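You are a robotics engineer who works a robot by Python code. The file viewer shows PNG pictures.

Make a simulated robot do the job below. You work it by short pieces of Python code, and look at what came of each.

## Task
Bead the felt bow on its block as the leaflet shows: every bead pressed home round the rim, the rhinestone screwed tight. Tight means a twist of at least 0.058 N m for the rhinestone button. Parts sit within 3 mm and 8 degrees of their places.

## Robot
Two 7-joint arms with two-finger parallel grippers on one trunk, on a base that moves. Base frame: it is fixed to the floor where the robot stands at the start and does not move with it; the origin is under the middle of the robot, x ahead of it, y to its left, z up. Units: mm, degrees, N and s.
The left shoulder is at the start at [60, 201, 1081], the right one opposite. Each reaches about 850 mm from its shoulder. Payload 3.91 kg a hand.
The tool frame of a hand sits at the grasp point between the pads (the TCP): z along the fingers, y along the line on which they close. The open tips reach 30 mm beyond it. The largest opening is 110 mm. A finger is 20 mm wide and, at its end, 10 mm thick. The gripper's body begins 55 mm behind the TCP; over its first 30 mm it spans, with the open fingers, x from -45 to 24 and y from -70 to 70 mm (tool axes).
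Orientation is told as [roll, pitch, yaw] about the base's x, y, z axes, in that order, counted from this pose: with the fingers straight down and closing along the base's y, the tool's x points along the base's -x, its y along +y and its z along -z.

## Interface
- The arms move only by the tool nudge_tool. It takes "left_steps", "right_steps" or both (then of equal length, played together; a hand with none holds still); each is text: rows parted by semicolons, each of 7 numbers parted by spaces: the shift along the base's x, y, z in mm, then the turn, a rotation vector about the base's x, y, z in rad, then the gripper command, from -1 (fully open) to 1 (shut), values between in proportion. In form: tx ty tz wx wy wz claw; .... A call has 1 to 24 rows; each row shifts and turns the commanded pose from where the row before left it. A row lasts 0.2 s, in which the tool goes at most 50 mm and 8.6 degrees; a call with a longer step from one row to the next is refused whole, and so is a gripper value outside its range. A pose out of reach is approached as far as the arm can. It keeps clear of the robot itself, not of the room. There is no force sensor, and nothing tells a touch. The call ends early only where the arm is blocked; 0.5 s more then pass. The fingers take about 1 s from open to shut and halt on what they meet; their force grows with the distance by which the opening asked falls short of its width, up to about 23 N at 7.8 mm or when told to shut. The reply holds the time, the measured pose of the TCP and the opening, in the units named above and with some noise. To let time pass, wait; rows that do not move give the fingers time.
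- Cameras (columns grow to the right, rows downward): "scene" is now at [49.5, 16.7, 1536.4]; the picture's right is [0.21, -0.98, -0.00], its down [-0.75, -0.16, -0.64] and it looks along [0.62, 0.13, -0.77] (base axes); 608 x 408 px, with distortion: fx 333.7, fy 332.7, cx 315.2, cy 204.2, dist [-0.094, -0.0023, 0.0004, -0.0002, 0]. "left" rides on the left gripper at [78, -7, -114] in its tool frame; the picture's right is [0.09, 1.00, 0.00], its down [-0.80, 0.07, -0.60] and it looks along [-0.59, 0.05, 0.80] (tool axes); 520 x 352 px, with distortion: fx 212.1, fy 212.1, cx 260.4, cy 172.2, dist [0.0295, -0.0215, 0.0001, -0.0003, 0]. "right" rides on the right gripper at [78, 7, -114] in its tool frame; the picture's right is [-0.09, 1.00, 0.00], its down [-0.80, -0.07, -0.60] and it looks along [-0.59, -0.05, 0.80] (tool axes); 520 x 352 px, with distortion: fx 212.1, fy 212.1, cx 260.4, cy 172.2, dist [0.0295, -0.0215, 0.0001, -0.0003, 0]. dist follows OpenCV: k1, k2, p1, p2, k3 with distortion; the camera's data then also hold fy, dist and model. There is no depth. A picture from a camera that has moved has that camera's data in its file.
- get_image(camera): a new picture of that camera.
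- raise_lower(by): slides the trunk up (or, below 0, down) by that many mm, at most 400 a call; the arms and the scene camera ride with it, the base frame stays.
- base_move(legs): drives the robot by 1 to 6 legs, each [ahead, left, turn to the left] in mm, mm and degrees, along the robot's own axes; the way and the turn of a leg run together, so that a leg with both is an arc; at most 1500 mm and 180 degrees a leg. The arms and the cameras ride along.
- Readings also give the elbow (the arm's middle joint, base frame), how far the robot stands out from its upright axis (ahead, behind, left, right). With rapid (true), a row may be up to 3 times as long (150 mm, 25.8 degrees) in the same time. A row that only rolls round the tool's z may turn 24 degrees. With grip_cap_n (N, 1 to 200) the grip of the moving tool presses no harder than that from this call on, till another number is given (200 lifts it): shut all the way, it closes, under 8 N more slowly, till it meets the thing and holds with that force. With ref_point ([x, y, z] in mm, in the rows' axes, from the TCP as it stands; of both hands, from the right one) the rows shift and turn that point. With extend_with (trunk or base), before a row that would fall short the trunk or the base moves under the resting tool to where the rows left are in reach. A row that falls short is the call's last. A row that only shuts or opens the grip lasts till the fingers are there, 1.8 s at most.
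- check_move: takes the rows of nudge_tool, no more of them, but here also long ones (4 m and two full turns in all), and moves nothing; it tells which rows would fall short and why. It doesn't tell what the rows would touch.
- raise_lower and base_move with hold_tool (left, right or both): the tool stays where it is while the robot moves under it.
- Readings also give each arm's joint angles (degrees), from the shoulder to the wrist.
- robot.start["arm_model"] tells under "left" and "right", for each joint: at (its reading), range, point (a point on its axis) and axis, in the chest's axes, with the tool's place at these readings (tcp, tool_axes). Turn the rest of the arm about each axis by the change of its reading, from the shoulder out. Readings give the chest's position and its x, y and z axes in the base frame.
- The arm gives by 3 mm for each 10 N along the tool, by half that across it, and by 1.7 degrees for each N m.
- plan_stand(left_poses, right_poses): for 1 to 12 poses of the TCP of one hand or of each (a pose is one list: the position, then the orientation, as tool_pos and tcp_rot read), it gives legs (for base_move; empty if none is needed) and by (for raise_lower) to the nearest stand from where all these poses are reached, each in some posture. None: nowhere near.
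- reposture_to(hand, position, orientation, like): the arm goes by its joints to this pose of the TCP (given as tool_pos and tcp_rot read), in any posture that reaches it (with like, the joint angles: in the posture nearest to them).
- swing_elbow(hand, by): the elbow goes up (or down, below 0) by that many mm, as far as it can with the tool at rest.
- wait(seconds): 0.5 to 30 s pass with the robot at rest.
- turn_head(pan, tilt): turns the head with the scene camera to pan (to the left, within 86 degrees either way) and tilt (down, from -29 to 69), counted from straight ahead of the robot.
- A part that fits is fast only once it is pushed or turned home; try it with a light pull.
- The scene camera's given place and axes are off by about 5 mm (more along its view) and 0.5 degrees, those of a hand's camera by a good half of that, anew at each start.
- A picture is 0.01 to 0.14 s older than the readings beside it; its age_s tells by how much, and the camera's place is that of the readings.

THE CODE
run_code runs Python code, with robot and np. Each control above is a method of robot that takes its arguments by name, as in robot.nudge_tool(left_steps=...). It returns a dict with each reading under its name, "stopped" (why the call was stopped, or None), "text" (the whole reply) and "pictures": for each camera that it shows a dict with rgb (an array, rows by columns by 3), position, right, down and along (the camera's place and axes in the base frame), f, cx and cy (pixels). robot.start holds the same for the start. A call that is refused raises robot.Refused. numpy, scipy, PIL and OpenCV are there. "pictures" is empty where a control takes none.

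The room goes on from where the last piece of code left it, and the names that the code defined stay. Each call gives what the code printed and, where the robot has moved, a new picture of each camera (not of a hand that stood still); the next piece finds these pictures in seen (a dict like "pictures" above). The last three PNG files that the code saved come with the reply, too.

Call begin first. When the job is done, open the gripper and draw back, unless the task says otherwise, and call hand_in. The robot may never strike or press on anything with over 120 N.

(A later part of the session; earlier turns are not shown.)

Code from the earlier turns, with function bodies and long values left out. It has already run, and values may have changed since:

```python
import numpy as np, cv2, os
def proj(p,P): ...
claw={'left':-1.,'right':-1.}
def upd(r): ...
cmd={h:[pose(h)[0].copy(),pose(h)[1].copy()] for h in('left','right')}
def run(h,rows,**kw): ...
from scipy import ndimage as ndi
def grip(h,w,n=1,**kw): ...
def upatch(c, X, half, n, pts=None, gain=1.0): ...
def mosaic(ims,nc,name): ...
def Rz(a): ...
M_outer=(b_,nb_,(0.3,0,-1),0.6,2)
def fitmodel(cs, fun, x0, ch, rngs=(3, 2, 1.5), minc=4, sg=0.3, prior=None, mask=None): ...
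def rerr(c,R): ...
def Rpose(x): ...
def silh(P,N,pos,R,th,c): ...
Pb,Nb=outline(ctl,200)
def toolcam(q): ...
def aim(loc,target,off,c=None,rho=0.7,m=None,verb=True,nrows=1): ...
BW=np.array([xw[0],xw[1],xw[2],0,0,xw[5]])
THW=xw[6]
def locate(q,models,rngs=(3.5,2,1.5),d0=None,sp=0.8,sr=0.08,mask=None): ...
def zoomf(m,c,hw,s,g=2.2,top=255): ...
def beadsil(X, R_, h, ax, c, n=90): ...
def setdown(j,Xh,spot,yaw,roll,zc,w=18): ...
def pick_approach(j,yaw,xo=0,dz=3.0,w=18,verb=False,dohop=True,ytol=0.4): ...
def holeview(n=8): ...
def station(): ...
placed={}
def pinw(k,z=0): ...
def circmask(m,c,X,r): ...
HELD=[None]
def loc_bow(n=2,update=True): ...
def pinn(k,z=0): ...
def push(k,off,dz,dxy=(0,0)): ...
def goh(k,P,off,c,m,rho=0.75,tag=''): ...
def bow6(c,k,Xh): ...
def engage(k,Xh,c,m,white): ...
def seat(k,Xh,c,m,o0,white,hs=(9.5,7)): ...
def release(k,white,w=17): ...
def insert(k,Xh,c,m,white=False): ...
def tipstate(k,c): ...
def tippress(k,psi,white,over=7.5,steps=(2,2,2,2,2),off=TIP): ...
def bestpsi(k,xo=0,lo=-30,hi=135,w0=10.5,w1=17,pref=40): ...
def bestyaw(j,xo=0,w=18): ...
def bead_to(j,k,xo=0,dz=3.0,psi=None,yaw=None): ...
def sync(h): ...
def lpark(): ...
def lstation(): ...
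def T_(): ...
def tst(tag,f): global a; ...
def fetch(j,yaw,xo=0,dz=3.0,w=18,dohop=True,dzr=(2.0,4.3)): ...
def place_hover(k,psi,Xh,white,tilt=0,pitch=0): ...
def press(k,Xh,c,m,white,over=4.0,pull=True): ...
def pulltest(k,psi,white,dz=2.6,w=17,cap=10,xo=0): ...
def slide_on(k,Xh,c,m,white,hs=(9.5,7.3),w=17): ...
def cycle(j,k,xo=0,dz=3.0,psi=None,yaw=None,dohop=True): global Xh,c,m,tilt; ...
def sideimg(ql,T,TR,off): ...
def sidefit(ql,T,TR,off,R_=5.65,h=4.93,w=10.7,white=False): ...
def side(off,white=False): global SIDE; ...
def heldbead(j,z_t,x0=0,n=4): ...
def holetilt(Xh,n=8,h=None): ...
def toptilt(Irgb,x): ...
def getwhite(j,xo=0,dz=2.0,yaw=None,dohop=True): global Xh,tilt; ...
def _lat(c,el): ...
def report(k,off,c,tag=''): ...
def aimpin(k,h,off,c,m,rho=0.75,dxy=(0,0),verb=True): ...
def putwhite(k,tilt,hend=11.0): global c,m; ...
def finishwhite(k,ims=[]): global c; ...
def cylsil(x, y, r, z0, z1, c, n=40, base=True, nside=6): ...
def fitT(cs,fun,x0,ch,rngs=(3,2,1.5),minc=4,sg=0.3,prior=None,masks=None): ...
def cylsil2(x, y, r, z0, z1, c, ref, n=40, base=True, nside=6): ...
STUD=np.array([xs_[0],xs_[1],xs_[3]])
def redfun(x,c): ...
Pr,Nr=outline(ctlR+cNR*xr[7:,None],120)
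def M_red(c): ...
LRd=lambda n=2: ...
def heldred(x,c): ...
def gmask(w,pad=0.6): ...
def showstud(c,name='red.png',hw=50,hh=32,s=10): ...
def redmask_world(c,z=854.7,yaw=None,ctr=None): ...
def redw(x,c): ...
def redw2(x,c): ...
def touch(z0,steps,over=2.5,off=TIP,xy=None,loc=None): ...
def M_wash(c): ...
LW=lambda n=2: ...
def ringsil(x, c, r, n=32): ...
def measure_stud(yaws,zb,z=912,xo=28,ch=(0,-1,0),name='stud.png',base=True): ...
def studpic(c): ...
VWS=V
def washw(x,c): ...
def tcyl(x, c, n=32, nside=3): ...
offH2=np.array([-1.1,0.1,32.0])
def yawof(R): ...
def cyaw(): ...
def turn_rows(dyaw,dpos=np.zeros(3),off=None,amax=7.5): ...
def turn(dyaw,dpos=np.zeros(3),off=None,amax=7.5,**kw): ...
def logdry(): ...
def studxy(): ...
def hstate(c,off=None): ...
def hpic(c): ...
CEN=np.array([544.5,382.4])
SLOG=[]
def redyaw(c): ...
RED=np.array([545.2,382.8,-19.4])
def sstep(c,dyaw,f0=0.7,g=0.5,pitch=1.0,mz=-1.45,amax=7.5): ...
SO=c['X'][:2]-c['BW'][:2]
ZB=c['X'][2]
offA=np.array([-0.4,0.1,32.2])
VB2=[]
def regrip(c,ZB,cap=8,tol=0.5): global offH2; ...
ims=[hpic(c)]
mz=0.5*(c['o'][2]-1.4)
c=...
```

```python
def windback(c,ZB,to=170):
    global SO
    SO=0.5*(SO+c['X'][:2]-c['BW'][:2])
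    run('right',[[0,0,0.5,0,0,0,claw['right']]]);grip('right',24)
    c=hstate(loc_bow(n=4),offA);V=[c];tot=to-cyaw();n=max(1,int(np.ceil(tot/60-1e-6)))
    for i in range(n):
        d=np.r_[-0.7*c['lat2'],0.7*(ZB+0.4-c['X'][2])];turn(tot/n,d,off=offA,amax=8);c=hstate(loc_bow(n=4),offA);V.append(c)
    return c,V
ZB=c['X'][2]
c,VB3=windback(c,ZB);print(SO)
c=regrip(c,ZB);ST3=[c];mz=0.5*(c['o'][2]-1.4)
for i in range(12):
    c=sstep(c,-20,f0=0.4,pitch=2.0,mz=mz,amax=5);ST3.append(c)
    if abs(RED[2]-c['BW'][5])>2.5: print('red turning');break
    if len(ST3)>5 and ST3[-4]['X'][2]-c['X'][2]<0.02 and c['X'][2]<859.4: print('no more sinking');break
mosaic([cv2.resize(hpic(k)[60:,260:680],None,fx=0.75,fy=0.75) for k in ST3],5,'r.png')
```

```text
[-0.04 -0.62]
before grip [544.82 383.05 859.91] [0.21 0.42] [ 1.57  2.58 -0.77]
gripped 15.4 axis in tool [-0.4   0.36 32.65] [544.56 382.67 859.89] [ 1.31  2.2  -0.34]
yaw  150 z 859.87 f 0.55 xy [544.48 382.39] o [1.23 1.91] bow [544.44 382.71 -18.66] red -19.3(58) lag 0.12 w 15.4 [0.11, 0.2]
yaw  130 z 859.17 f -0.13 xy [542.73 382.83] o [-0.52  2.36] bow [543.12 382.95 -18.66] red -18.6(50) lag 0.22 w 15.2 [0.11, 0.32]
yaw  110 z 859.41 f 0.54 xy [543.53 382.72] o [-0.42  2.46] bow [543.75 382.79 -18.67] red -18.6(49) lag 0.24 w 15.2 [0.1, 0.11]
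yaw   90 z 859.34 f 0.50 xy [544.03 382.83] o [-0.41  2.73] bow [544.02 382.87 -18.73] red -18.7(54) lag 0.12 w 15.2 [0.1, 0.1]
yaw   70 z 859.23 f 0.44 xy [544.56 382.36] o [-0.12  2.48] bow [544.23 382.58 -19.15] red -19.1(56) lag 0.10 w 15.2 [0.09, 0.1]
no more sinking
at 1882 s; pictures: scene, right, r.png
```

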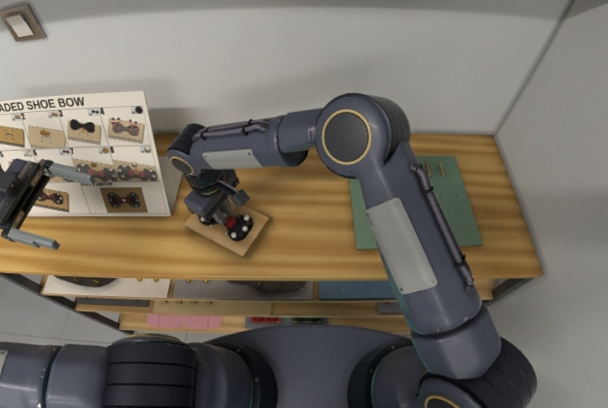

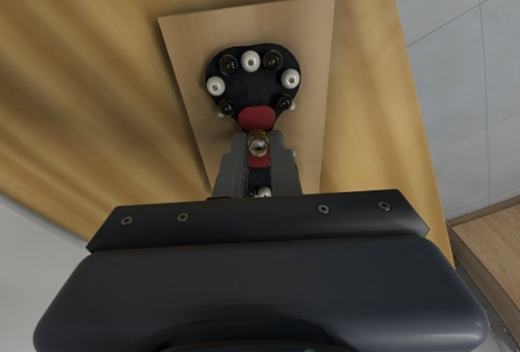

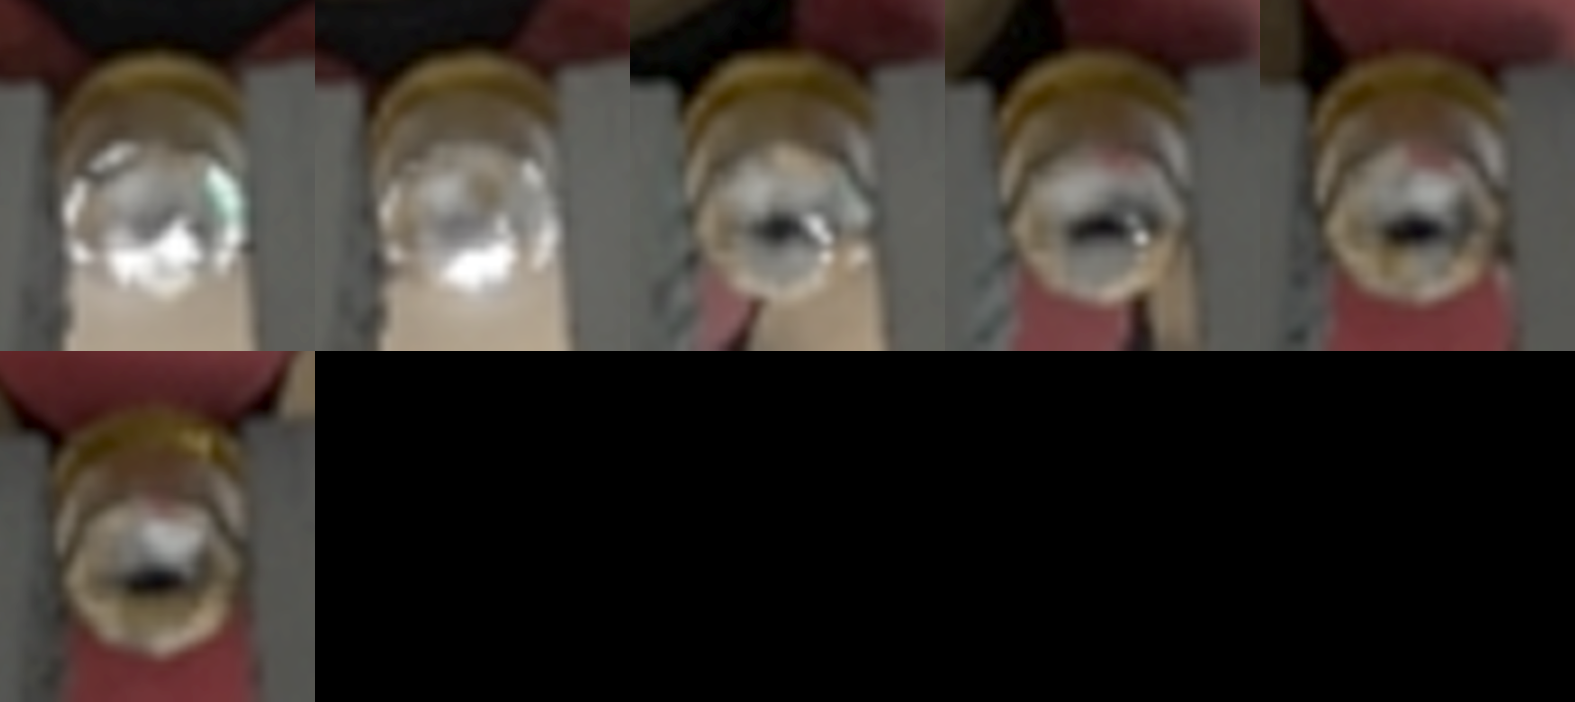

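```python
def octpts(x,z,ns=5):
    P=[];N=[];T=[]
    for k in range(8):
        a=np.radians(x[3]+45*k);n=np.array([np.cos(a),np.sin(a),0]);t=np.array([-np.sin(a),np.cos(a),0])
        for s in np.linspace(-0.8,0.8,ns): P.append(np.array([x[0],x[1],z])+x[2]*(n+s*0.4142*t));N.append(n);T.append(t)
    return np.array(P),np.array(N),np.array(T)
def crown(c,verb=False):
    # 8th harmonic of the radial edge position on the far half, tool frame
    g=c['rgb'].astype(np.float32)[...,1];z=offH2[2]-9.3;x=np.array([offH2[0],0.1,6.9,0.]);best=[]
    tc=toolcam(c);gx=ndi.spline_filter(g,3)
    def score(x):
        P,N,T=octpts(x,z,7);w=np.clip((-(P[:,0]-x[0])/7-0.15)*3,0,1)
        a=proj(tc,P-0.45*N);b=proj(tc,P+0.45*N)
        f=lambda u:ndi.map_coordinates(gx,[u[:,1],u[:,0]],order=3,prefilter=False)
        d=f(a)-f(b);return (w*np.tanh(d/40)).sum()/w.sum()
    from scipy.optimize import minimize
    for ph in np.arange(0,45,5.):
        o=minimize(lambda v:-score([v[0],v[1],6.75,ph]),[x[0],x[1]],method='Nelder-Mead',options=dict(xatol=0.03,fatol=1e-3,initial_simplex=[[x[0],x[1]],[x[0]+.6,x[1]],[x[0],x[1]+.4]]));best.append((-o.fun,ph,*o.x))
    B=np.array(best);h=(B[:,0]*np.exp(1j*np.radians(B[:,1]*8))).sum();ph=np.degrees(np.angle(h))/8%45
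    return ph,abs(h)/4.5,B[B[:,0].argmax()]
for k in ST3[3:]: print(crown(k))
for i in range(9):
    c=sstep(c,-15,f0=0.4,pitch=1.5,mz=mz,amax=5);ST3.append(c);print('     crown',crown(c))
    if abs(RED[2]-c['BW'][5])>2.5: print('red turning');break
mosaic([cv2.resize(hpic(k)[60:,260:680],None,fx=0.7,fy=0.7) for k in ST3[5:]],5,'r.png')
```

```text
(np.float64(20.823298789489712), np.float64(0.03491117998880487), array([ 0.68, 25.  , -1.59, -0.12]))
(np.float64(20.2774787891088), np.float64(0.023378210677835555), array([ 0.68, 20.  , -1.65, -0.08]))
(np.float64(19.909540505711348), np.float64(0.02796031579758558), array([ 0.74, 20.  , -1.66, -0.04]))
yaw   55 z 859.05 f 0.30 xy [544.3  382.24] o [-0.35  2.34] bow [544.2  382.43 -19.35] red -19.2(55) lag -0.13 w 15.1 [0.09, 0.09]
     crown (np.float64(21.734809659696467), np.float64(0.024138738000714845), array([ 0.83, 25.  , -1.72, -0.06]))
yaw   40 z 859.06 f 0.43 xy [544.62 382.07] o [-0.12  2.09] bow [544.44 382.31 -19.66] red -19.6(49) lag -0.11 w 15.1 [0.09, 0.1]
     crown (np.float64(21.296984080349286), np.float64(0.020304041080084864), array([ 0.83, 20.  , -1.8 , -0.04]))
yaw   25 z 858.93 f 0.35 xy [544.94 381.89] o [0.26 1.75] bow [544.71 382.2  -19.68] red -19.8(49) lag 0.03 w 15.1 [0.1, 0.1]
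     crown (np.float64(22.607832224362873), np.float64(0.027203697313532747), array([ 0.79, 25.  , -1.84,  0.11]))
yaw   10 z 859.09 f 0.60 xy [544.65 382.83] o [0.18 2.43] bow [544.52 382.84 -19.35] red -19.2(49) lag -0.24 w 15.1 [0.1, 0.1]
     crown (np.float64(21.003875684538535), np.float64(0.02660086580767036), array([ 0.79, 20.  , -1.82,  0.09]))
yaw   -5 z 858.96 f 0.41 xy [544.2  382.84] o [-0.19  2.65] bow [544.12 382.95 -18.82] red -18.6(57) lag 0.13 w 15.1 [0.1, 0.11]
     crown (np.float64(21.96286690611084), np.float64(0.03296329105480412), array([ 0.74, 25.  , -1.75,  0.01]))
yaw  -20 z 858.93 f 0.43 xy [544.67 382.81] o [0.13 2.84] bow [544.18 382.9  -18.76] red -19.4(62) lag 0.10 w 15.1 [0.1, 0.13]
     crown (np.float64(22.35232136630182), np.float64(0.029806184495620495), array([ 0.7 , 25.  , -1.72, -0.05]))
yaw  -35 z 858.81 f 0.36 xy [544.09 382.22] o [-0.37  2.46] bow [543.95 382.57 -18.91] red -19.0(57) lag -0.13 w 15.1 [0.1, 0.11]
     crown (np.float64(21.079315028282533), np.float64(0.028256510383389728), array([ 0.77, 20.  , -1.77, -0.16]))
yaw  -50 z 858.76 f 0.40 xy [544.45 382.2 ] o [-0.21  2.35] bow [544.1  382.46 -18.89] red -18.7(49) lag -0.12 w 15.1 [0.09, 0.18]
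     crown (np.float64(22.443581468203362), np.float64(0.025347876379156073), array([ 0.81, 25.  , -1.83, -0.13]))
yaw  -65 z 858.69 f 0.39 xy [544.59 382.68] o [-0.09  2.72] bow [544.3  382.98 -18.89] red -18.9(48) lag -0.10 w 15.1 [0.1, 0.11]
     crown (np.float64(21.30898240351929), np.float64(0.0232645111617403), array([ 0.84, 20.  , -1.91, -0.17]))
at 1895 s; pictures: scene, right, r.png
```

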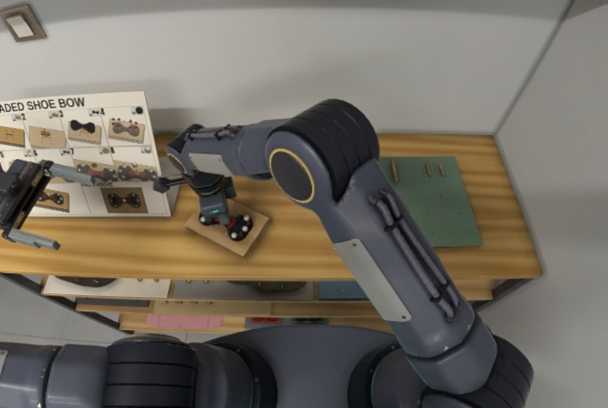

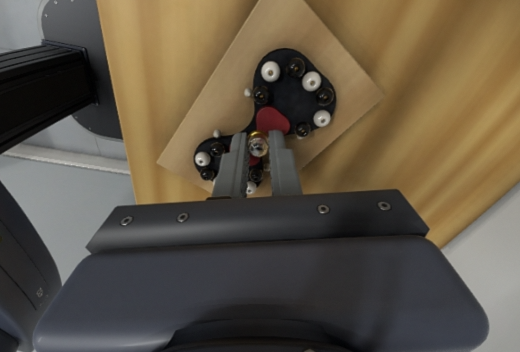

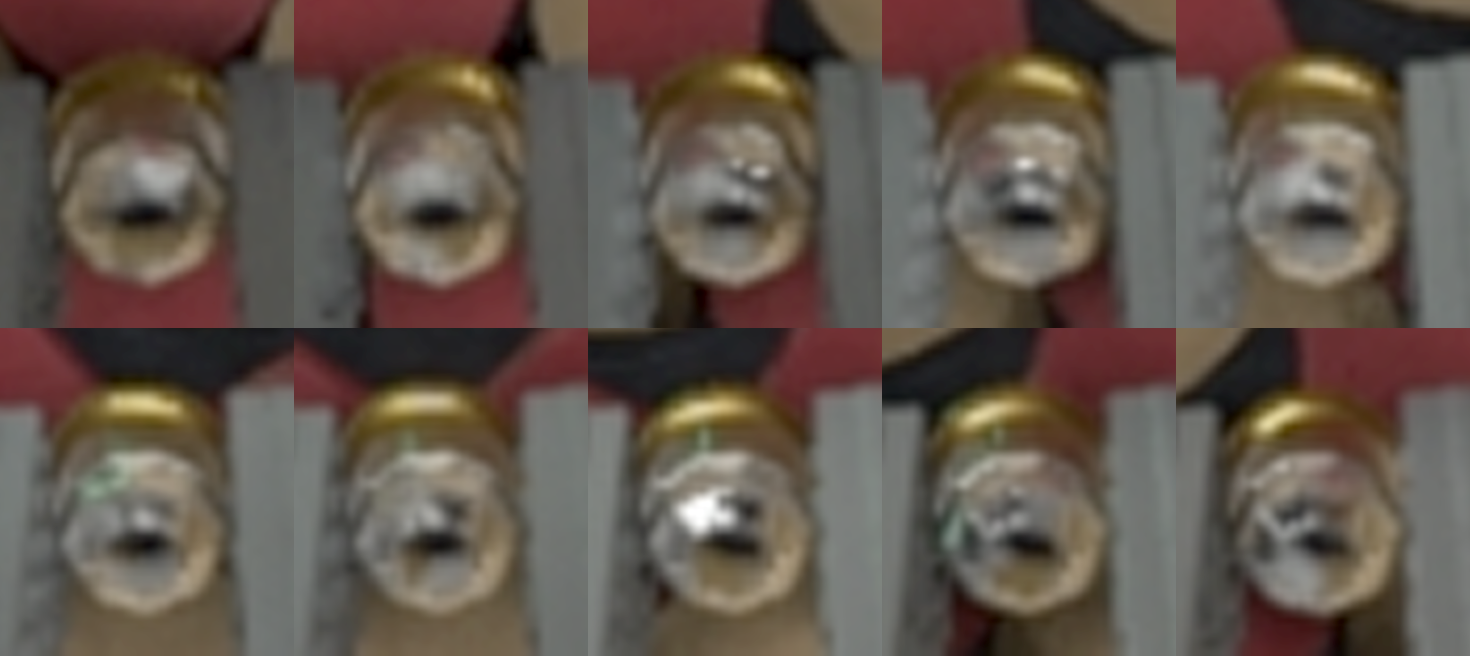

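```python
from scipy.optimize import minimize
def crown3(V,z0=869,verb=True):
    # the crown's girdle octagon in the world, relative to the black bow, over several views
    G=[ndi.spline_filter(c['rgb'].astype(np.float32)[...,1],3) for c in V]
    def score(x):
        s=0
        for c,gx in zip(V,G):
            ctr=c['BW'][:2]+x[:2];P,N,T=octpts([ctr[0],ctr[1],6.75,x[3]],x[2],7);v=np.array(c['position'])[:2]-ctr;v/=np.linalg.norm(v)
            w=np.clip((-((P[:,:2]-ctr)@v)/7-0.15)*3,0,1);a=proj(c,P-0.45*N);b=proj(c,P+0.45*N)
            f=lambda u:ndi.map_coordinates(gx,[u[:,1],u[:,0]],order=3,prefilter=False)
            s+=(w*np.tanh((f(a)-f(b))/40)).sum()/w.sum()
        return s/len(V)
    best=None
    for ph in (0,15,30):
        for z in (z0-1.5,z0,z0+1.5):
            x0=np.array([SO[0],SO[1],z,ph]);o=minimize(lambda v:-score(v),x0,method='Nelder-Mead',options=dict(xatol=0.03,fatol=1e-3,initial_simplex=np.r_[[x0],x0+np.diag([.5,.5,1,8])]))
            if best is None or o.fun<best.fun: best=o
    x=best.x.copy();x[3]%=45;return x,round(-best.fun,2)
ZB=c['X'][2]
c,VB4=windback(c,ZB+0.8,to=110);print(SO)
for V in (VB2[:4],VB3[:4],VB4): print(crown3(V,871))
mosaic([upatch(k,[*(k['BW'][:2]+SO),865],15,330,gain=1.4) for k in VB2[:4]+VB3[:4]+VB4[:4]],4,'r.png')
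```

```text
[ 0.13 -0.46]
(array([  0.34,  -0.61, 871.68,  25.09]), np.float64(0.76))
(array([  0.06,  -0.2 , 871.2 ,  12.  ]), np.float64(0.8))
(array([  0.19,  -0.21, 870.62,   3.95]), np.float64(0.82))
at 1904 s; pictures: scene, right, r.png
```

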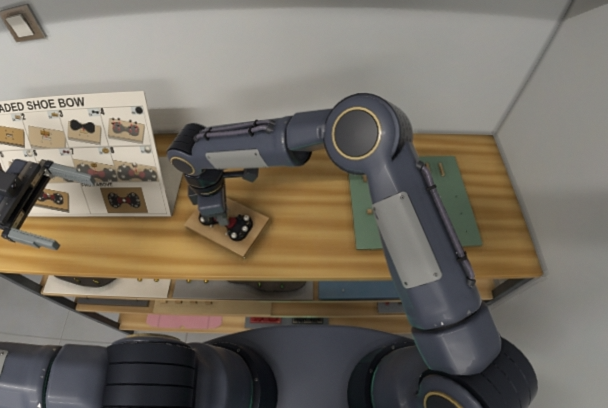

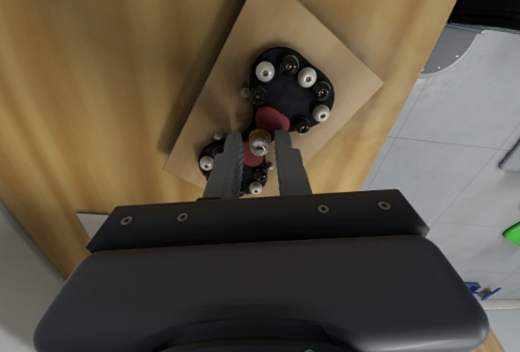

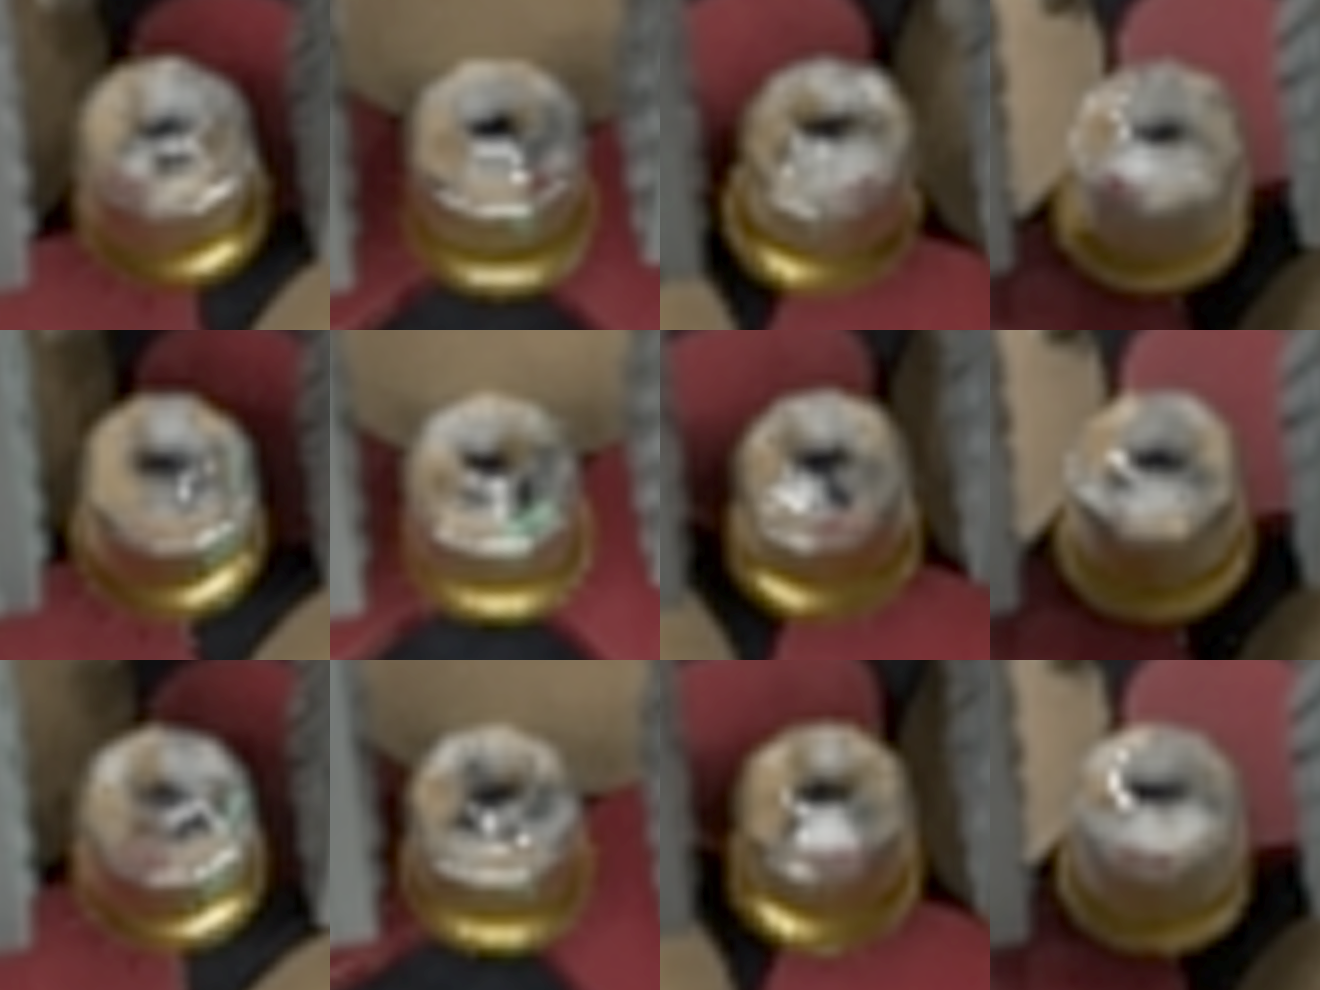

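```python
def wrap45(a): return (a+22.5)%45-22.5
def stroke(c,ZB,cap=8,steps=(-30,)*8):
    c=regrip(c,ZB,cap);L_=[c];mz=0.5*(c['o'][2]-1.2);ph0=None;slip=False
    for s in steps:
        c=sstep(c,s,f0=0.15,pitch=0.75,mz=mz,amax=6);L_.append(c)
        if cyaw()<115:
            ph=crown(c);print('     crown %.1f'%ph[0],ph[2])
            if ph0 is None: ph0=ph[0]
            elif abs(wrap45(ph[0]-ph0))>6: slip=True;print('SLIP');break
        if abs(RED[2]-c['BW'][5])>2.5: print('red turning');slip=True;break
    return c,L_,slip
CR3=[crown3(VB4,871)[0]];SO=CR3[-1][:2].copy()
turn(60,np.r_[-0.7*c['lat2'],0.7*(CR3[-1][2]-10-c['X'][2])],off=offA,amax=8);c=hstate(loc_bow(n=4),offA)
for n in range(2):
    c,L_,slip=stroke(c,CR3[-1][2]-10.0)
    if slip: break
    c,V=windback(c,CR3[-1][2]-10.4);x,s_=crown3(V[:4],CR3[-1][2]-0.5);print('CROWN',x,s_,'turned (mod 45) %.1f, expected %.1f'%(wrap45(x[3]-CR3[-1][3]),wrap45(-240)));CR3.append(x);SO=x[:2].copy();c=hstate(c,offA)
    if abs(wrap45(x[3]-CR3[-2][3]+240))>7: print('did not follow');break
mosaic([cv2.resize(hpic(k)[60:,260:680],None,fx=0.7,fy=0.7) for k in L_],5,'r.png')
```

```text
before grip [544.98 383.06 861.18] [0.15 0.3 ] [0.93 1.99 0.01]
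gripped 15.4 axis in tool [-0.34  0.07 32.32] [544.78 382.87 860.62] [ 0.67  1.81 -0.42]
yaw  140 z 860.45 f 0.13 xy [545.19 382.56] o [1.08 1.5 ] bow [544.72 382.74 -18.68] red -18.2(50) lag -0.08 w 15.4 [0.11, 0.19]
yaw  110 z 860.10 f -0.14 xy [544.59 383.3 ] o [0.83 2.32] bow [544.02 383.   -18.95] red -18.8(50) lag -0.12 w 15.4 [0.12, 0.19]
     crown 28.9 [ 0.62 25.   -0.86 -0.29]
yaw   80 z 860.22 f 0.21 xy [544.74 383.02] o [1.02 2.49] bow [544.03 382.84 -19.04] red -19.0(56) lag -0.02 w 15.4 [0.1, 0.11]
     crown 27.9 [ 0.74 30.   -0.96 -0.1 ]
yaw   50 z 859.69 f -0.29 xy [544.12 382.58] o [0.51 2.36] bow [543.92 382.4  -18.93] red -18.7(54) lag -0.03 w 15.4 [0.09, 0.1]
     crown 25.0 [ 0.85 25.   -1.   -0.05]
yaw   20 z 859.59 f -0.06 xy [544.   382.16] o [0.21 2.03] bow [543.98 382.16 -19.09] red -19.2(50) lag 0.04 w 15.4 [0.1, 0.19]
     crown 28.3 [ 0.77 30.   -0.98  0.14]
yaw  -10 z 859.53 f 0.07 xy [544.02 382.81] o [-0.03  2.56] bow [544.05 382.82 -18.91] red -18.5(58) lag -0.11 w 15.4 [0.1, 0.15]
     crown 29.4 [ 0.74 30.   -0.93 -0.02]
yaw  -40 z 859.49 f 0.14 xy [544.24 382.41] o [-0.04  2.37] bow [544.19 382.54 -19.44] red -19.4(51) lag 0.07 w 15.4 [0.1, 0.13]
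     crown 28.1 [ 0.77 30.   -0.98 -0.09]
yaw  -70 z 859.33 f 0.05 xy [543.92 381.94] o [-0.49  1.9 ] bow [543.99 382.45 -19.  ] red -19.6(49) lag 0.23 w 15.4 [0.09, 0.11]
     crown 29.8 [ 0.85 30.   -1.   -0.02]
CROWN [  0.17  -0.25 870.04  31.99] 0.75 turned (mod 45) -17.0, expected -15.0
before grip [544.48 382.33 859.6 ] [0.03 0.41] [ 1.28  2.68 -0.23]
gripped 15.0 axis in tool [-0.21 -0.01 32.47] [544.46 381.83 860.04] [1.06 2.22 0.48]
yaw  140 z 859.40 f -0.15 xy [544.17 382.11] o [0.78 2.49] bow [544.09 382.14 -19.02] red -18.8(51) lag 0.14 w 15.2 [0.1, 0.19]
yaw  110 z 859.35 f 0.04 xy [544.03 382.34] o [0.48 2.57] bow [543.85 382.32 -19.3 ] red -19.3(51) lag 0.10 w 15.2 [0.11, 0.22]
     crown 9.0 [ 0.65 10.   -1.14 -0.16]
yaw   80 z 860.16 f 0.98 xy [544.  382.8] o [0.2  3.01] bow [544.06 382.62 -18.96] red -18.7(55) lag -0.09 w 15.2 [0.24, 0.21]
     crown 5.0 [ 0.76  5.   -1.22 -0.07]
yaw   50 z 859.59 f -0.03 xy [544.59 382.45] o [0.54 2.86] bow [544.55 382.31 -19.91] red -20.0(53) lag 0.07 w 15.2 [0.15, 0.19]
     crown 7.7 [ 0.86  5.   -1.25 -0.06]
yaw   20 z 859.19 f -0.26 xy [544.33 382.28] o [0.33 2.71] bow [544.35 382.12 -18.89] red -18.7(49) lag 0.20 w 15.2 [0.12, 0.21]
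     crown 6.4 [ 0.83  5.   -1.2   0.14]
yaw  -10 z 858.99 f -0.15 xy [543.94 382.64] o [-0.15  3.01] bow [544.42 382.64 -19.42] red -19.1(58) lag -0.13 w 15.2 [0.19, 0.21]
     crown 6.6 [ 0.74  5.   -1.11 -0.1 ]
yaw  -40 z 859.03 f 0.13 xy [544.88 382.79] o [0.52 3.28] bow [545.22 382.89 -19.88] red -19.8(50) lag 0.19 w 15.2 [0.11, 0.14]
     crown 7.0 [ 0.82  5.   -1.15 -0.15]
yaw  -70 z 858.58 f -0.24 xy [544.58 382.59] o [0.4  3.28] bow [544.95 382.9  -19.77] red -20.3(50) lag 0.10 w 15.2 [0.09, 0.11]
     crown 6.2 [ 0.84  5.   -1.28 -0.08]
CROWN [ -0.37  -0.08 869.82  11.53] 0.8 turned (mod 45) -20.5, expected -15.0
at 1977 s; pictures: scene, right, r.png
```

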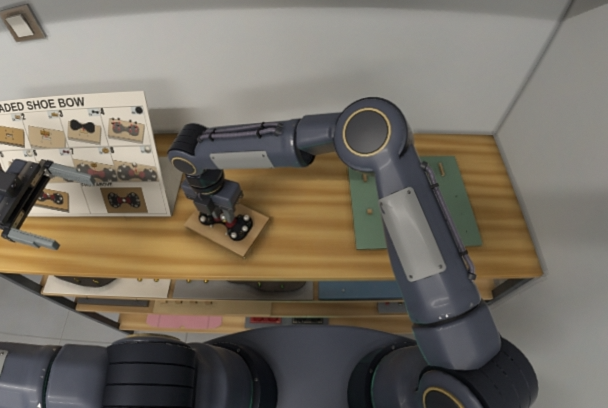

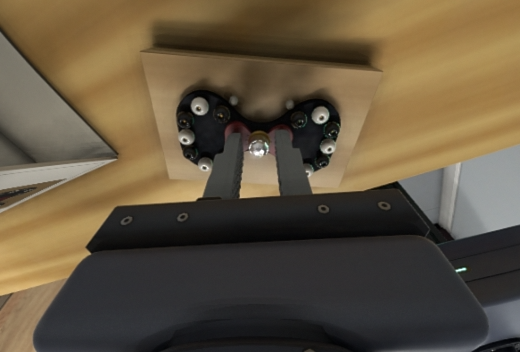

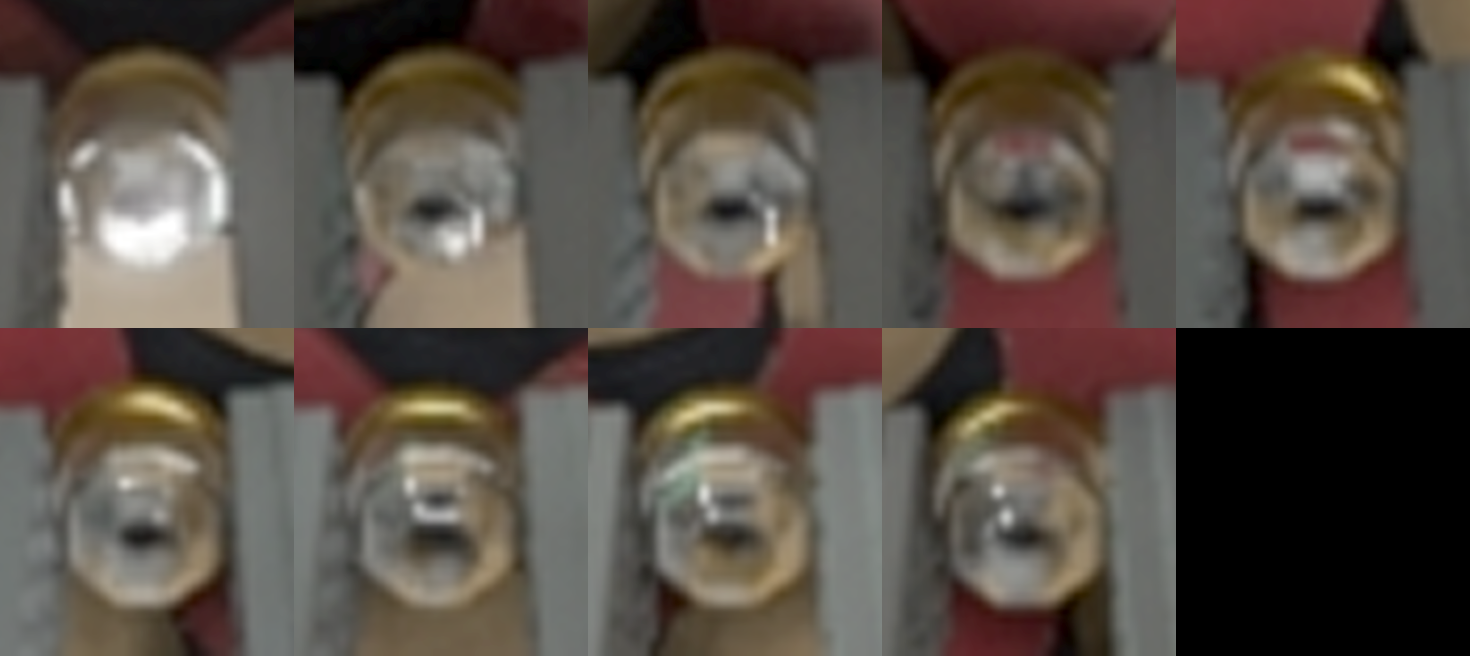

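```python
def flat(V):
    cs=[];ms=[]
    for k in V:
        mk=gmask(k['w']).astype(np.uint8);circmask(mk,k,np.r_[studxy(),862],13)
        for j in placed: circmask(mk,k,pinw(j,5),7)
        mk=mk.astype(bool);cs.append(locate(k,[M_outer],mask=mk));ms.append(mk)
    def f(x,cc):
        P,N=silh(Pb,Nb,x[:3],Rpose(x),THW,cc);return P,N,np.cross([0,0,1.],N)
    return fitT(cs,f,BW.copy(),(0.5,0.5,0),minc=5,prior=np.array([2,2,3,4,4,3]),masks=ms)
for nm_,V_ in (('start',VWS),('rel3',VB4[:4]),('now',V[:4])): print(nm_,flat(V_))
print([k['o'] for k in V],[k['res'] for k in V])
def stroke(c,ZB,cap=8,steps=(-30,)*8,mz=None,f0=0.6):
    o0=c['o'][2];c=regrip(c,ZB,cap);L_=[c];mz=0.5*(c['o'][2]+o0) if mz is None else 0.6*mz+0.4*c['o'][2];ph0=None;slip=False;print('mz',mz)
    for s in steps:
        c=sstep(c,s,f0=f0,pitch=0.9,mz=mz,amax=6);L_.append(c)
        if cyaw()<115:
            ph=crown(c);print('     crown %.1f'%ph[0],ph[2])
            if ph0 is None: ph0=ph[0]
            elif abs(wrap45(ph[0]-ph0))>6: slip=True;print('SLIP');break
        if abs(RED[2]-c['BW'][5])>2.5: print('red turning');slip=True;break
    return c,L_,slip
c,L_,slip=stroke(c,CR3[-1][2]-9.6,mz=np.mean([k['o'][2] for k in V[1:]]))
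mosaic([cv2.resize(hpic(k)[60:,260:680],None,fx=0.7,fy=0.7) for k in L_],5,'r.png')
```

```text
start (array([545.18, 382.71, 852.4 ,   0.04,   0.82, -19.2 ]), 356, 0.174)
rel3 (array([544.15, 382.91, 852.03,   0.04,   0.36, -19.  ]), 345, 0.1)
now (array([544.72, 383.14, 851.92,   0.08,   0.11, -19.11]), 356, 0.107)
[array([0.59, 3.38, 0.08]), array([0.85, 3.26, 1.04]), array([1.57, 3.12, 0.16]), array([0.59, 2.71, 1.1 ]), array([ 0.88,  3.21, -0.21])] [[0.09, 0.11], [0.1, 0.1], [0.09, 0.1], [0.1, 0.19], [0.1, 0.26]]
before grip [543.37 384.02 860.25] [-0.05  0.48] [0.12 4.51 0.17]
gripped 15.3 axis in tool [-1.05  0.11 32.1 ] [543.28 383.61 860.22] [0.67 3.98 0.04]
mz 0.328940948763331
yaw  140 z 860.21 f 0.31 xy [543.32 383.15] o [0.71 3.52] bow [543.62 383.27 -18.99] red -19.0(51) lag 0.11 w 15.3 [0.09, 0.23]
yaw  110 z 860.14 f 0.49 xy [543.96 382.6 ] o [0.76 3.35] bow [544.27 382.72 -19.17] red -19.1(49) lag 0.04 w 15.3 [0.1, 0.11]
     crown 21.5 [ 0.67 20.   -1.11 -0.1 ]
yaw   80 z 860.30 f 0.79 xy [544.72 382.03] o [1.25 2.88] bow [544.89 382.25 -19.29] red -20.6(55) lag 0.13 w 15.3 [0.1, 0.1]
     crown 21.6 [ 0.76 20.   -1.23 -0.05]
yaw   50 z 860.54 f 0.99 xy [543.87 382.02] o [0.51 2.68] bow [544.55 382.24 -19.78] red -20.8(56) lag -0.25 w 15.3 [0.1, 0.1]
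     crown 19.0 [ 0.8  20.   -1.23  0.02]
yaw   20 z 859.85 f 0.14 xy [544.15 382.02] o [0.47 2.5 ] bow [544.55 382.15 -19.82] red -20.8(49) lag 0.05 w 15.3 [0.09, 0.11]
     crown 21.0 [ 0.82 20.   -1.26  0.28]
yaw  -10 z 860.10 f 0.74 xy [545.21 382.55] o [1.35 2.84] bow [545.42 382.61 -20.3 ] red -21.4(55) lag -0.15 w 15.3 [0.14, 0.12]
     crown 21.4 [ 0.75 20.   -1.15 -0.04]
yaw  -40 z 859.45 f 0.09 xy [544.5  382.51] o [1.   2.87] bow [544.54 382.87 -19.66] red -20.2(50) lag -0.09 w 15.2 [0.1, 0.11]
     crown 35.4 [ 0.83 35.   -1.   -0.02]
SLIP
at 1999 s; pictures: scene, right, r.png
```

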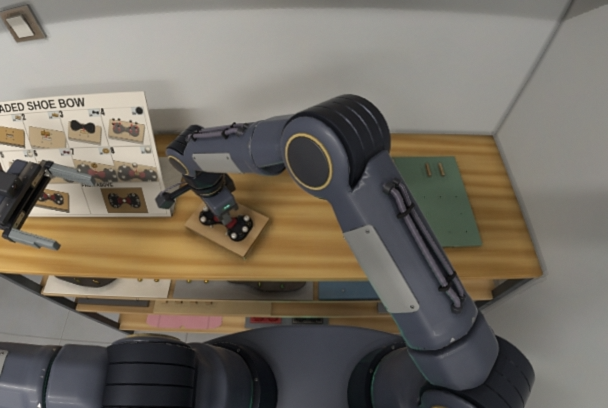

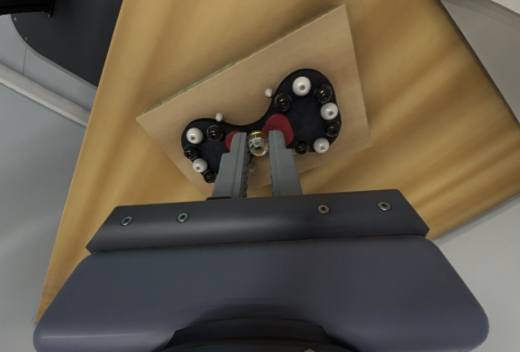

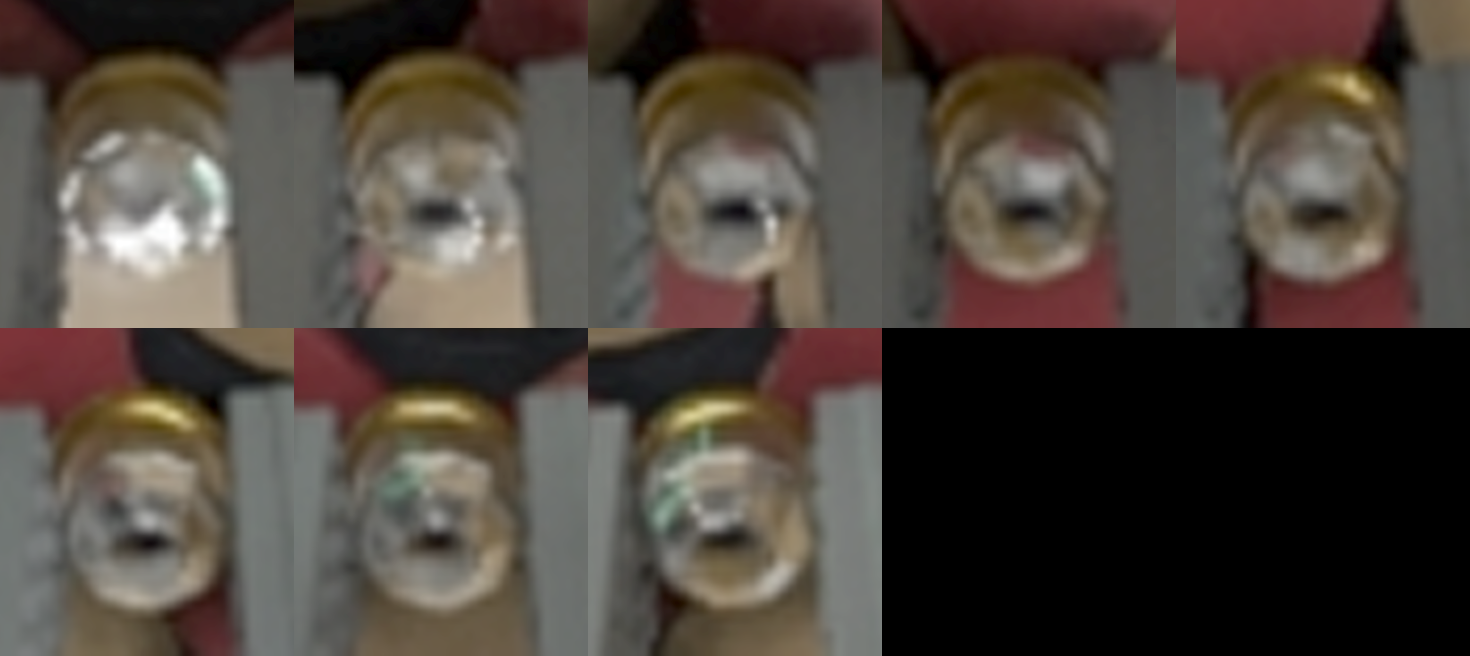

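```python
c,V=windback(c,859.6,to=110);x,s_=crown3(V,869.4);print('CROWN',x,s_,'turned (mod 45) %.1f'%wrap45(x[3]-CR3[-1][3]));CR3.append(x);SO=x[:2].copy();c=hstate(c,offA)
print(flat(V),[redyaw(k) for k in V],[k['o'] for k in V],[k['d'][:6] for k in V])
mosaic([upatch(k,[*(k['BW'][:2]+SO),865],15,330,gain=1.4) for k in V]+[upatch(k,[*(k['BW'][:2]+SO),858],42,330,gain=1.4) for k in V],4,'r.png')
```

```text
CROWN [ -0.27  -0.03 869.41  12.07] 0.78 turned (mod 45) 0.5
(array([544.41, 382.57, 851.87,  -0.04,   0.1 , -19.46]), 335, 0.102) [(np.float64(-20.655074446809166), 40), (np.float64(-20.98523293117229), 38), (np.float64(-20.907840143436143), 68), (np.float64(-20.427448351165626), 48)] [array([-0.22,  2.68,  0.2 ]), array([1.33, 2.55, 1.2 ]), array([-0.03,  2.27,  0.65]), array([ 1.1 ,  2.48, -0.21])] [array([-0.98,  0.2 , -1.56, -0.01,  0.04, -0.  ]), array([-0.35,  0.84, -1.41, -0.01,  0.01, -0.08]), array([-0.55,  0.84, -0.78, -0.  ,  0.02, -0.03]), array([-0.31,  1.4 , -0.05,  0.02,  0.02,  0.01])]
at 2007 s; pictures: scene, right, r.png
```

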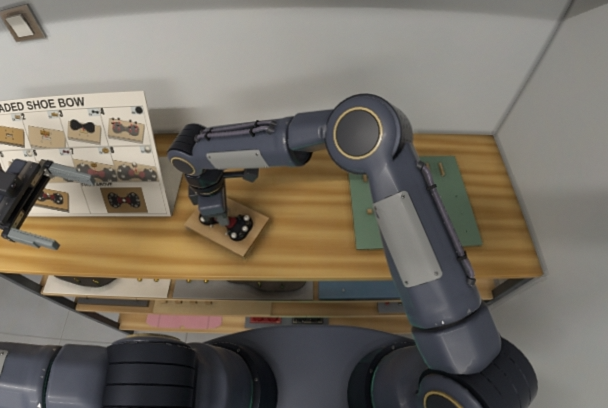

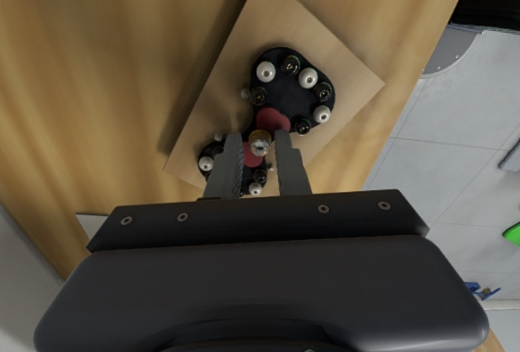

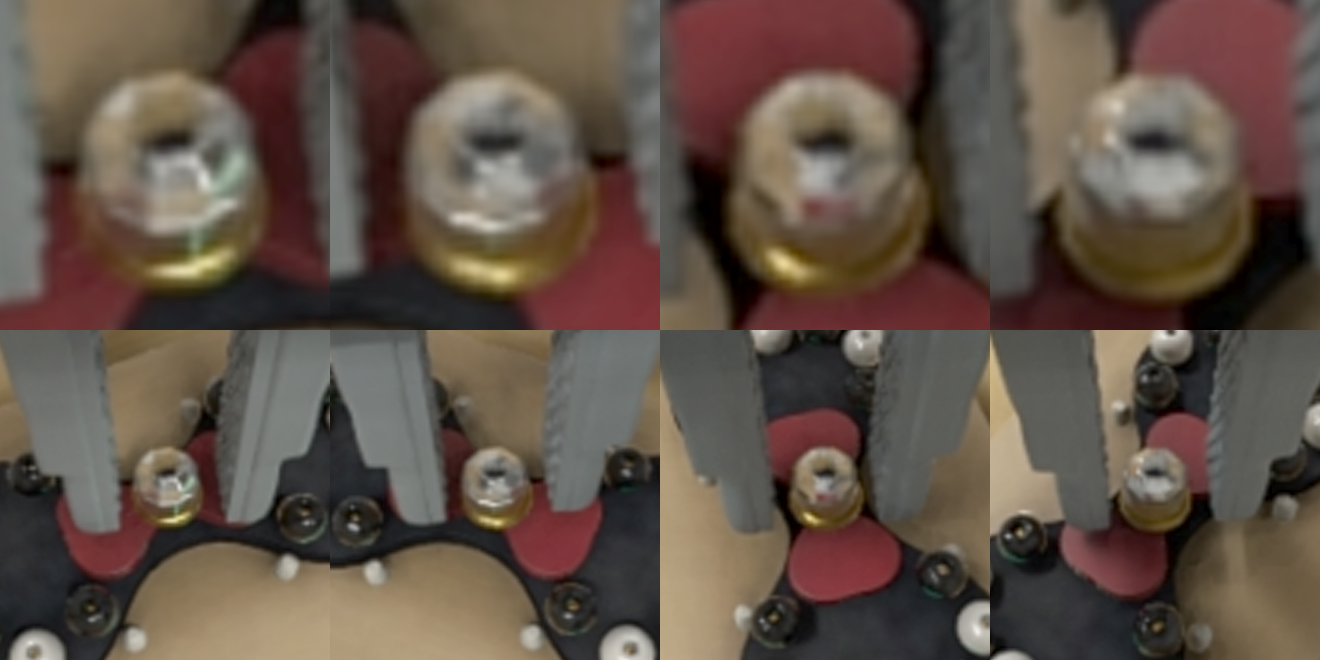

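```python
def tighten(c,cap,n=8,st=-8,mz=0.45,stop=3,yaw0=None):
    c=regrip(c,859.6,cap,tol=0.45);mz=0.6*mz+0.4*c['o'][2];L_=[c];ph=crown(c)[0];print('crown',ph);tot=0;ns=0
    for i in range(n):
        c=sstep(c,st,f0=0.5,pitch=0.5,mz=mz,amax=4);L_.append(c);p2=crown(c)[0];sl=wrap45(p2-ph);ph=p2;tot+=-st+sl
        print('     crown %.1f slipped %.1f button turned so far %.1f'%(p2,-sl,tot),'block d',c['d'][[0,1,5]])
        ns=ns+1 if -sl>0.6*abs(st) else 0
        if ns>=stop: break
        if abs(RED[2]-c['BW'][5])>3.5: print('red turning');break
    return c,L_
turn(-20,np.r_[-0.7*c['lat2'],0],off=offA,amax=8);c=hstate(loc_bow(n=4),offA)
c,L_=tighten(c,13,n=12)
mosaic([cv2.resize(hpic(k)[60:,260:680],None,fx=0.7,fy=0.7) for k in L_],5,'r.png')
```

```text
before grip [544.32 382.58 859.92] [0.23 0.03] [0.51 2.5  0.61]
gripped 15.4 axis in tool [-0.35  0.17 32.22] [544.75 382.39 859.6 ] [0.93 2.36 0.31]
crown 30.560455542223004
yaw   82 z 859.49 f 0.17 xy [544.79 382.6 ] o [1.1  2.56] bow [544.89 382.71 -20.  ] red -21.2(56) lag -0.20 w 15.0 [0.1, 0.1]
     crown 25.8 slipped 4.8 button turned so far 3.2 block d [ 0.41  0.42 -0.  ]
yaw   74 z 859.27 f 0.16 xy [544.87 382.62] o [1.33 2.68] bow [544.96 382.72 -20.12] red -21.3(57) lag 0.18 w 15.1 [0.09, 0.1]
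     crown 24.0 slipped 1.7 button turned so far 9.5 block d [-0.42  0.03  0.02]
yaw   66 z 859.12 f 0.22 xy [544.94 382.68] o [1.58 2.85] bow [545.08 382.74 -20.26] red -22.0(56) lag 0.22 w 15.1 [0.09, 0.1]
     crown 19.8 slipped 4.3 button turned so far 13.2 block d [-0.33 -0.07 -0.02]
yaw   58 z 859.02 f 0.30 xy [544.79 382.72] o [1.65 3.03] bow [545.08 382.72 -20.42] red -21.4(55) lag -0.07 w 15.1 [0.1, 0.1]
     crown 22.8 slipped -3.0 button turned so far 24.2 block d [-0.57  0.12 -0.03]
yaw   50 z 858.94 f 0.35 xy [544.7 382.4] o [1.71 2.87] bow [545.1  382.53 -20.38] red -21.9(53) lag 0.31 w 15.1 [0.1, 0.1]
     crown 21.8 slipped 0.9 button turned so far 31.3 block d [-0.55  0.1  -0.  ]
yaw   42 z 858.97 f 0.48 xy [544.76 382.07] o [1.86 2.54] bow [545.1  382.32 -20.18] red -21.8(50) lag 0.07 w 15.1 [0.1, 0.1]
     crown 19.9 slipped 1.9 button turned so far 37.4 block d [-0.41 -0.12  0.03]
yaw   34 z 858.96 f 0.50 xy [544.33 382.16] o [1.57 2.47] bow [544.78 382.35 -20.52] red -22.4(46) lag 0.33 w 15.1 [0.1, 0.1]
     crown 20.6 slipped -0.7 button turned so far 46.1 block d [0.39 0.51 0.07]
yaw   26 z 858.86 f 0.41 xy [544.47 382.08] o [1.62 2.26] bow [544.86 382.24 -20.43] red -22.6(48) lag 0.04 w 15.1 [0.09, 0.1]
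     crown 19.3 slipped 1.3 button turned so far 52.8 block d [ 0.42  0.34 -0.04]
yaw   18 z 858.79 f 0.40 xy [544.29 382.38] o [1.43 2.41] bow [544.72 382.45 -20.2 ] red -22.8(49) lag 0.26 w 15.1 [0.09, 0.12]
     crown 17.8 slipped 1.5 button turned so far 59.2 block d [ 0.23  0.49 -0.06]
yaw   10 z 858.86 f 0.54 xy [544.36 382.44] o [1.39 2.46] bow [544.76 382.43 -20.22] red -23.0(47) lag 0.14 w 15.1 [0.09, 0.1]
     crown 18.6 slipped -0.8 button turned so far 68.0 block d [ 0.06  0.4  -0.04]
yaw    2 z 858.83 f 0.50 xy [544.35 382.4 ] o [1.32 2.44] bow [544.78 382.34 -20.4 ] red -23.3(48) lag -0.09 w 15.1 [0.1, 0.11]
     crown 18.2 slipped 0.4 button turned so far 75.6 block d [-1.42  1.41 -0.01]
yaw   -6 z 858.66 f 0.34 xy [544.16 382.54] o [1.05 2.57] bow [544.79 382.43 -20.4 ] red -24.1(49) lag 0.19 w 15.4 [0.09, 0.11]
     crown 18.3 slipped -0.1 button turned so far 83.8 block d [-1.48  1.74  0.01]
red turning
at 2027 s; pictures: scene, right, r.png
```

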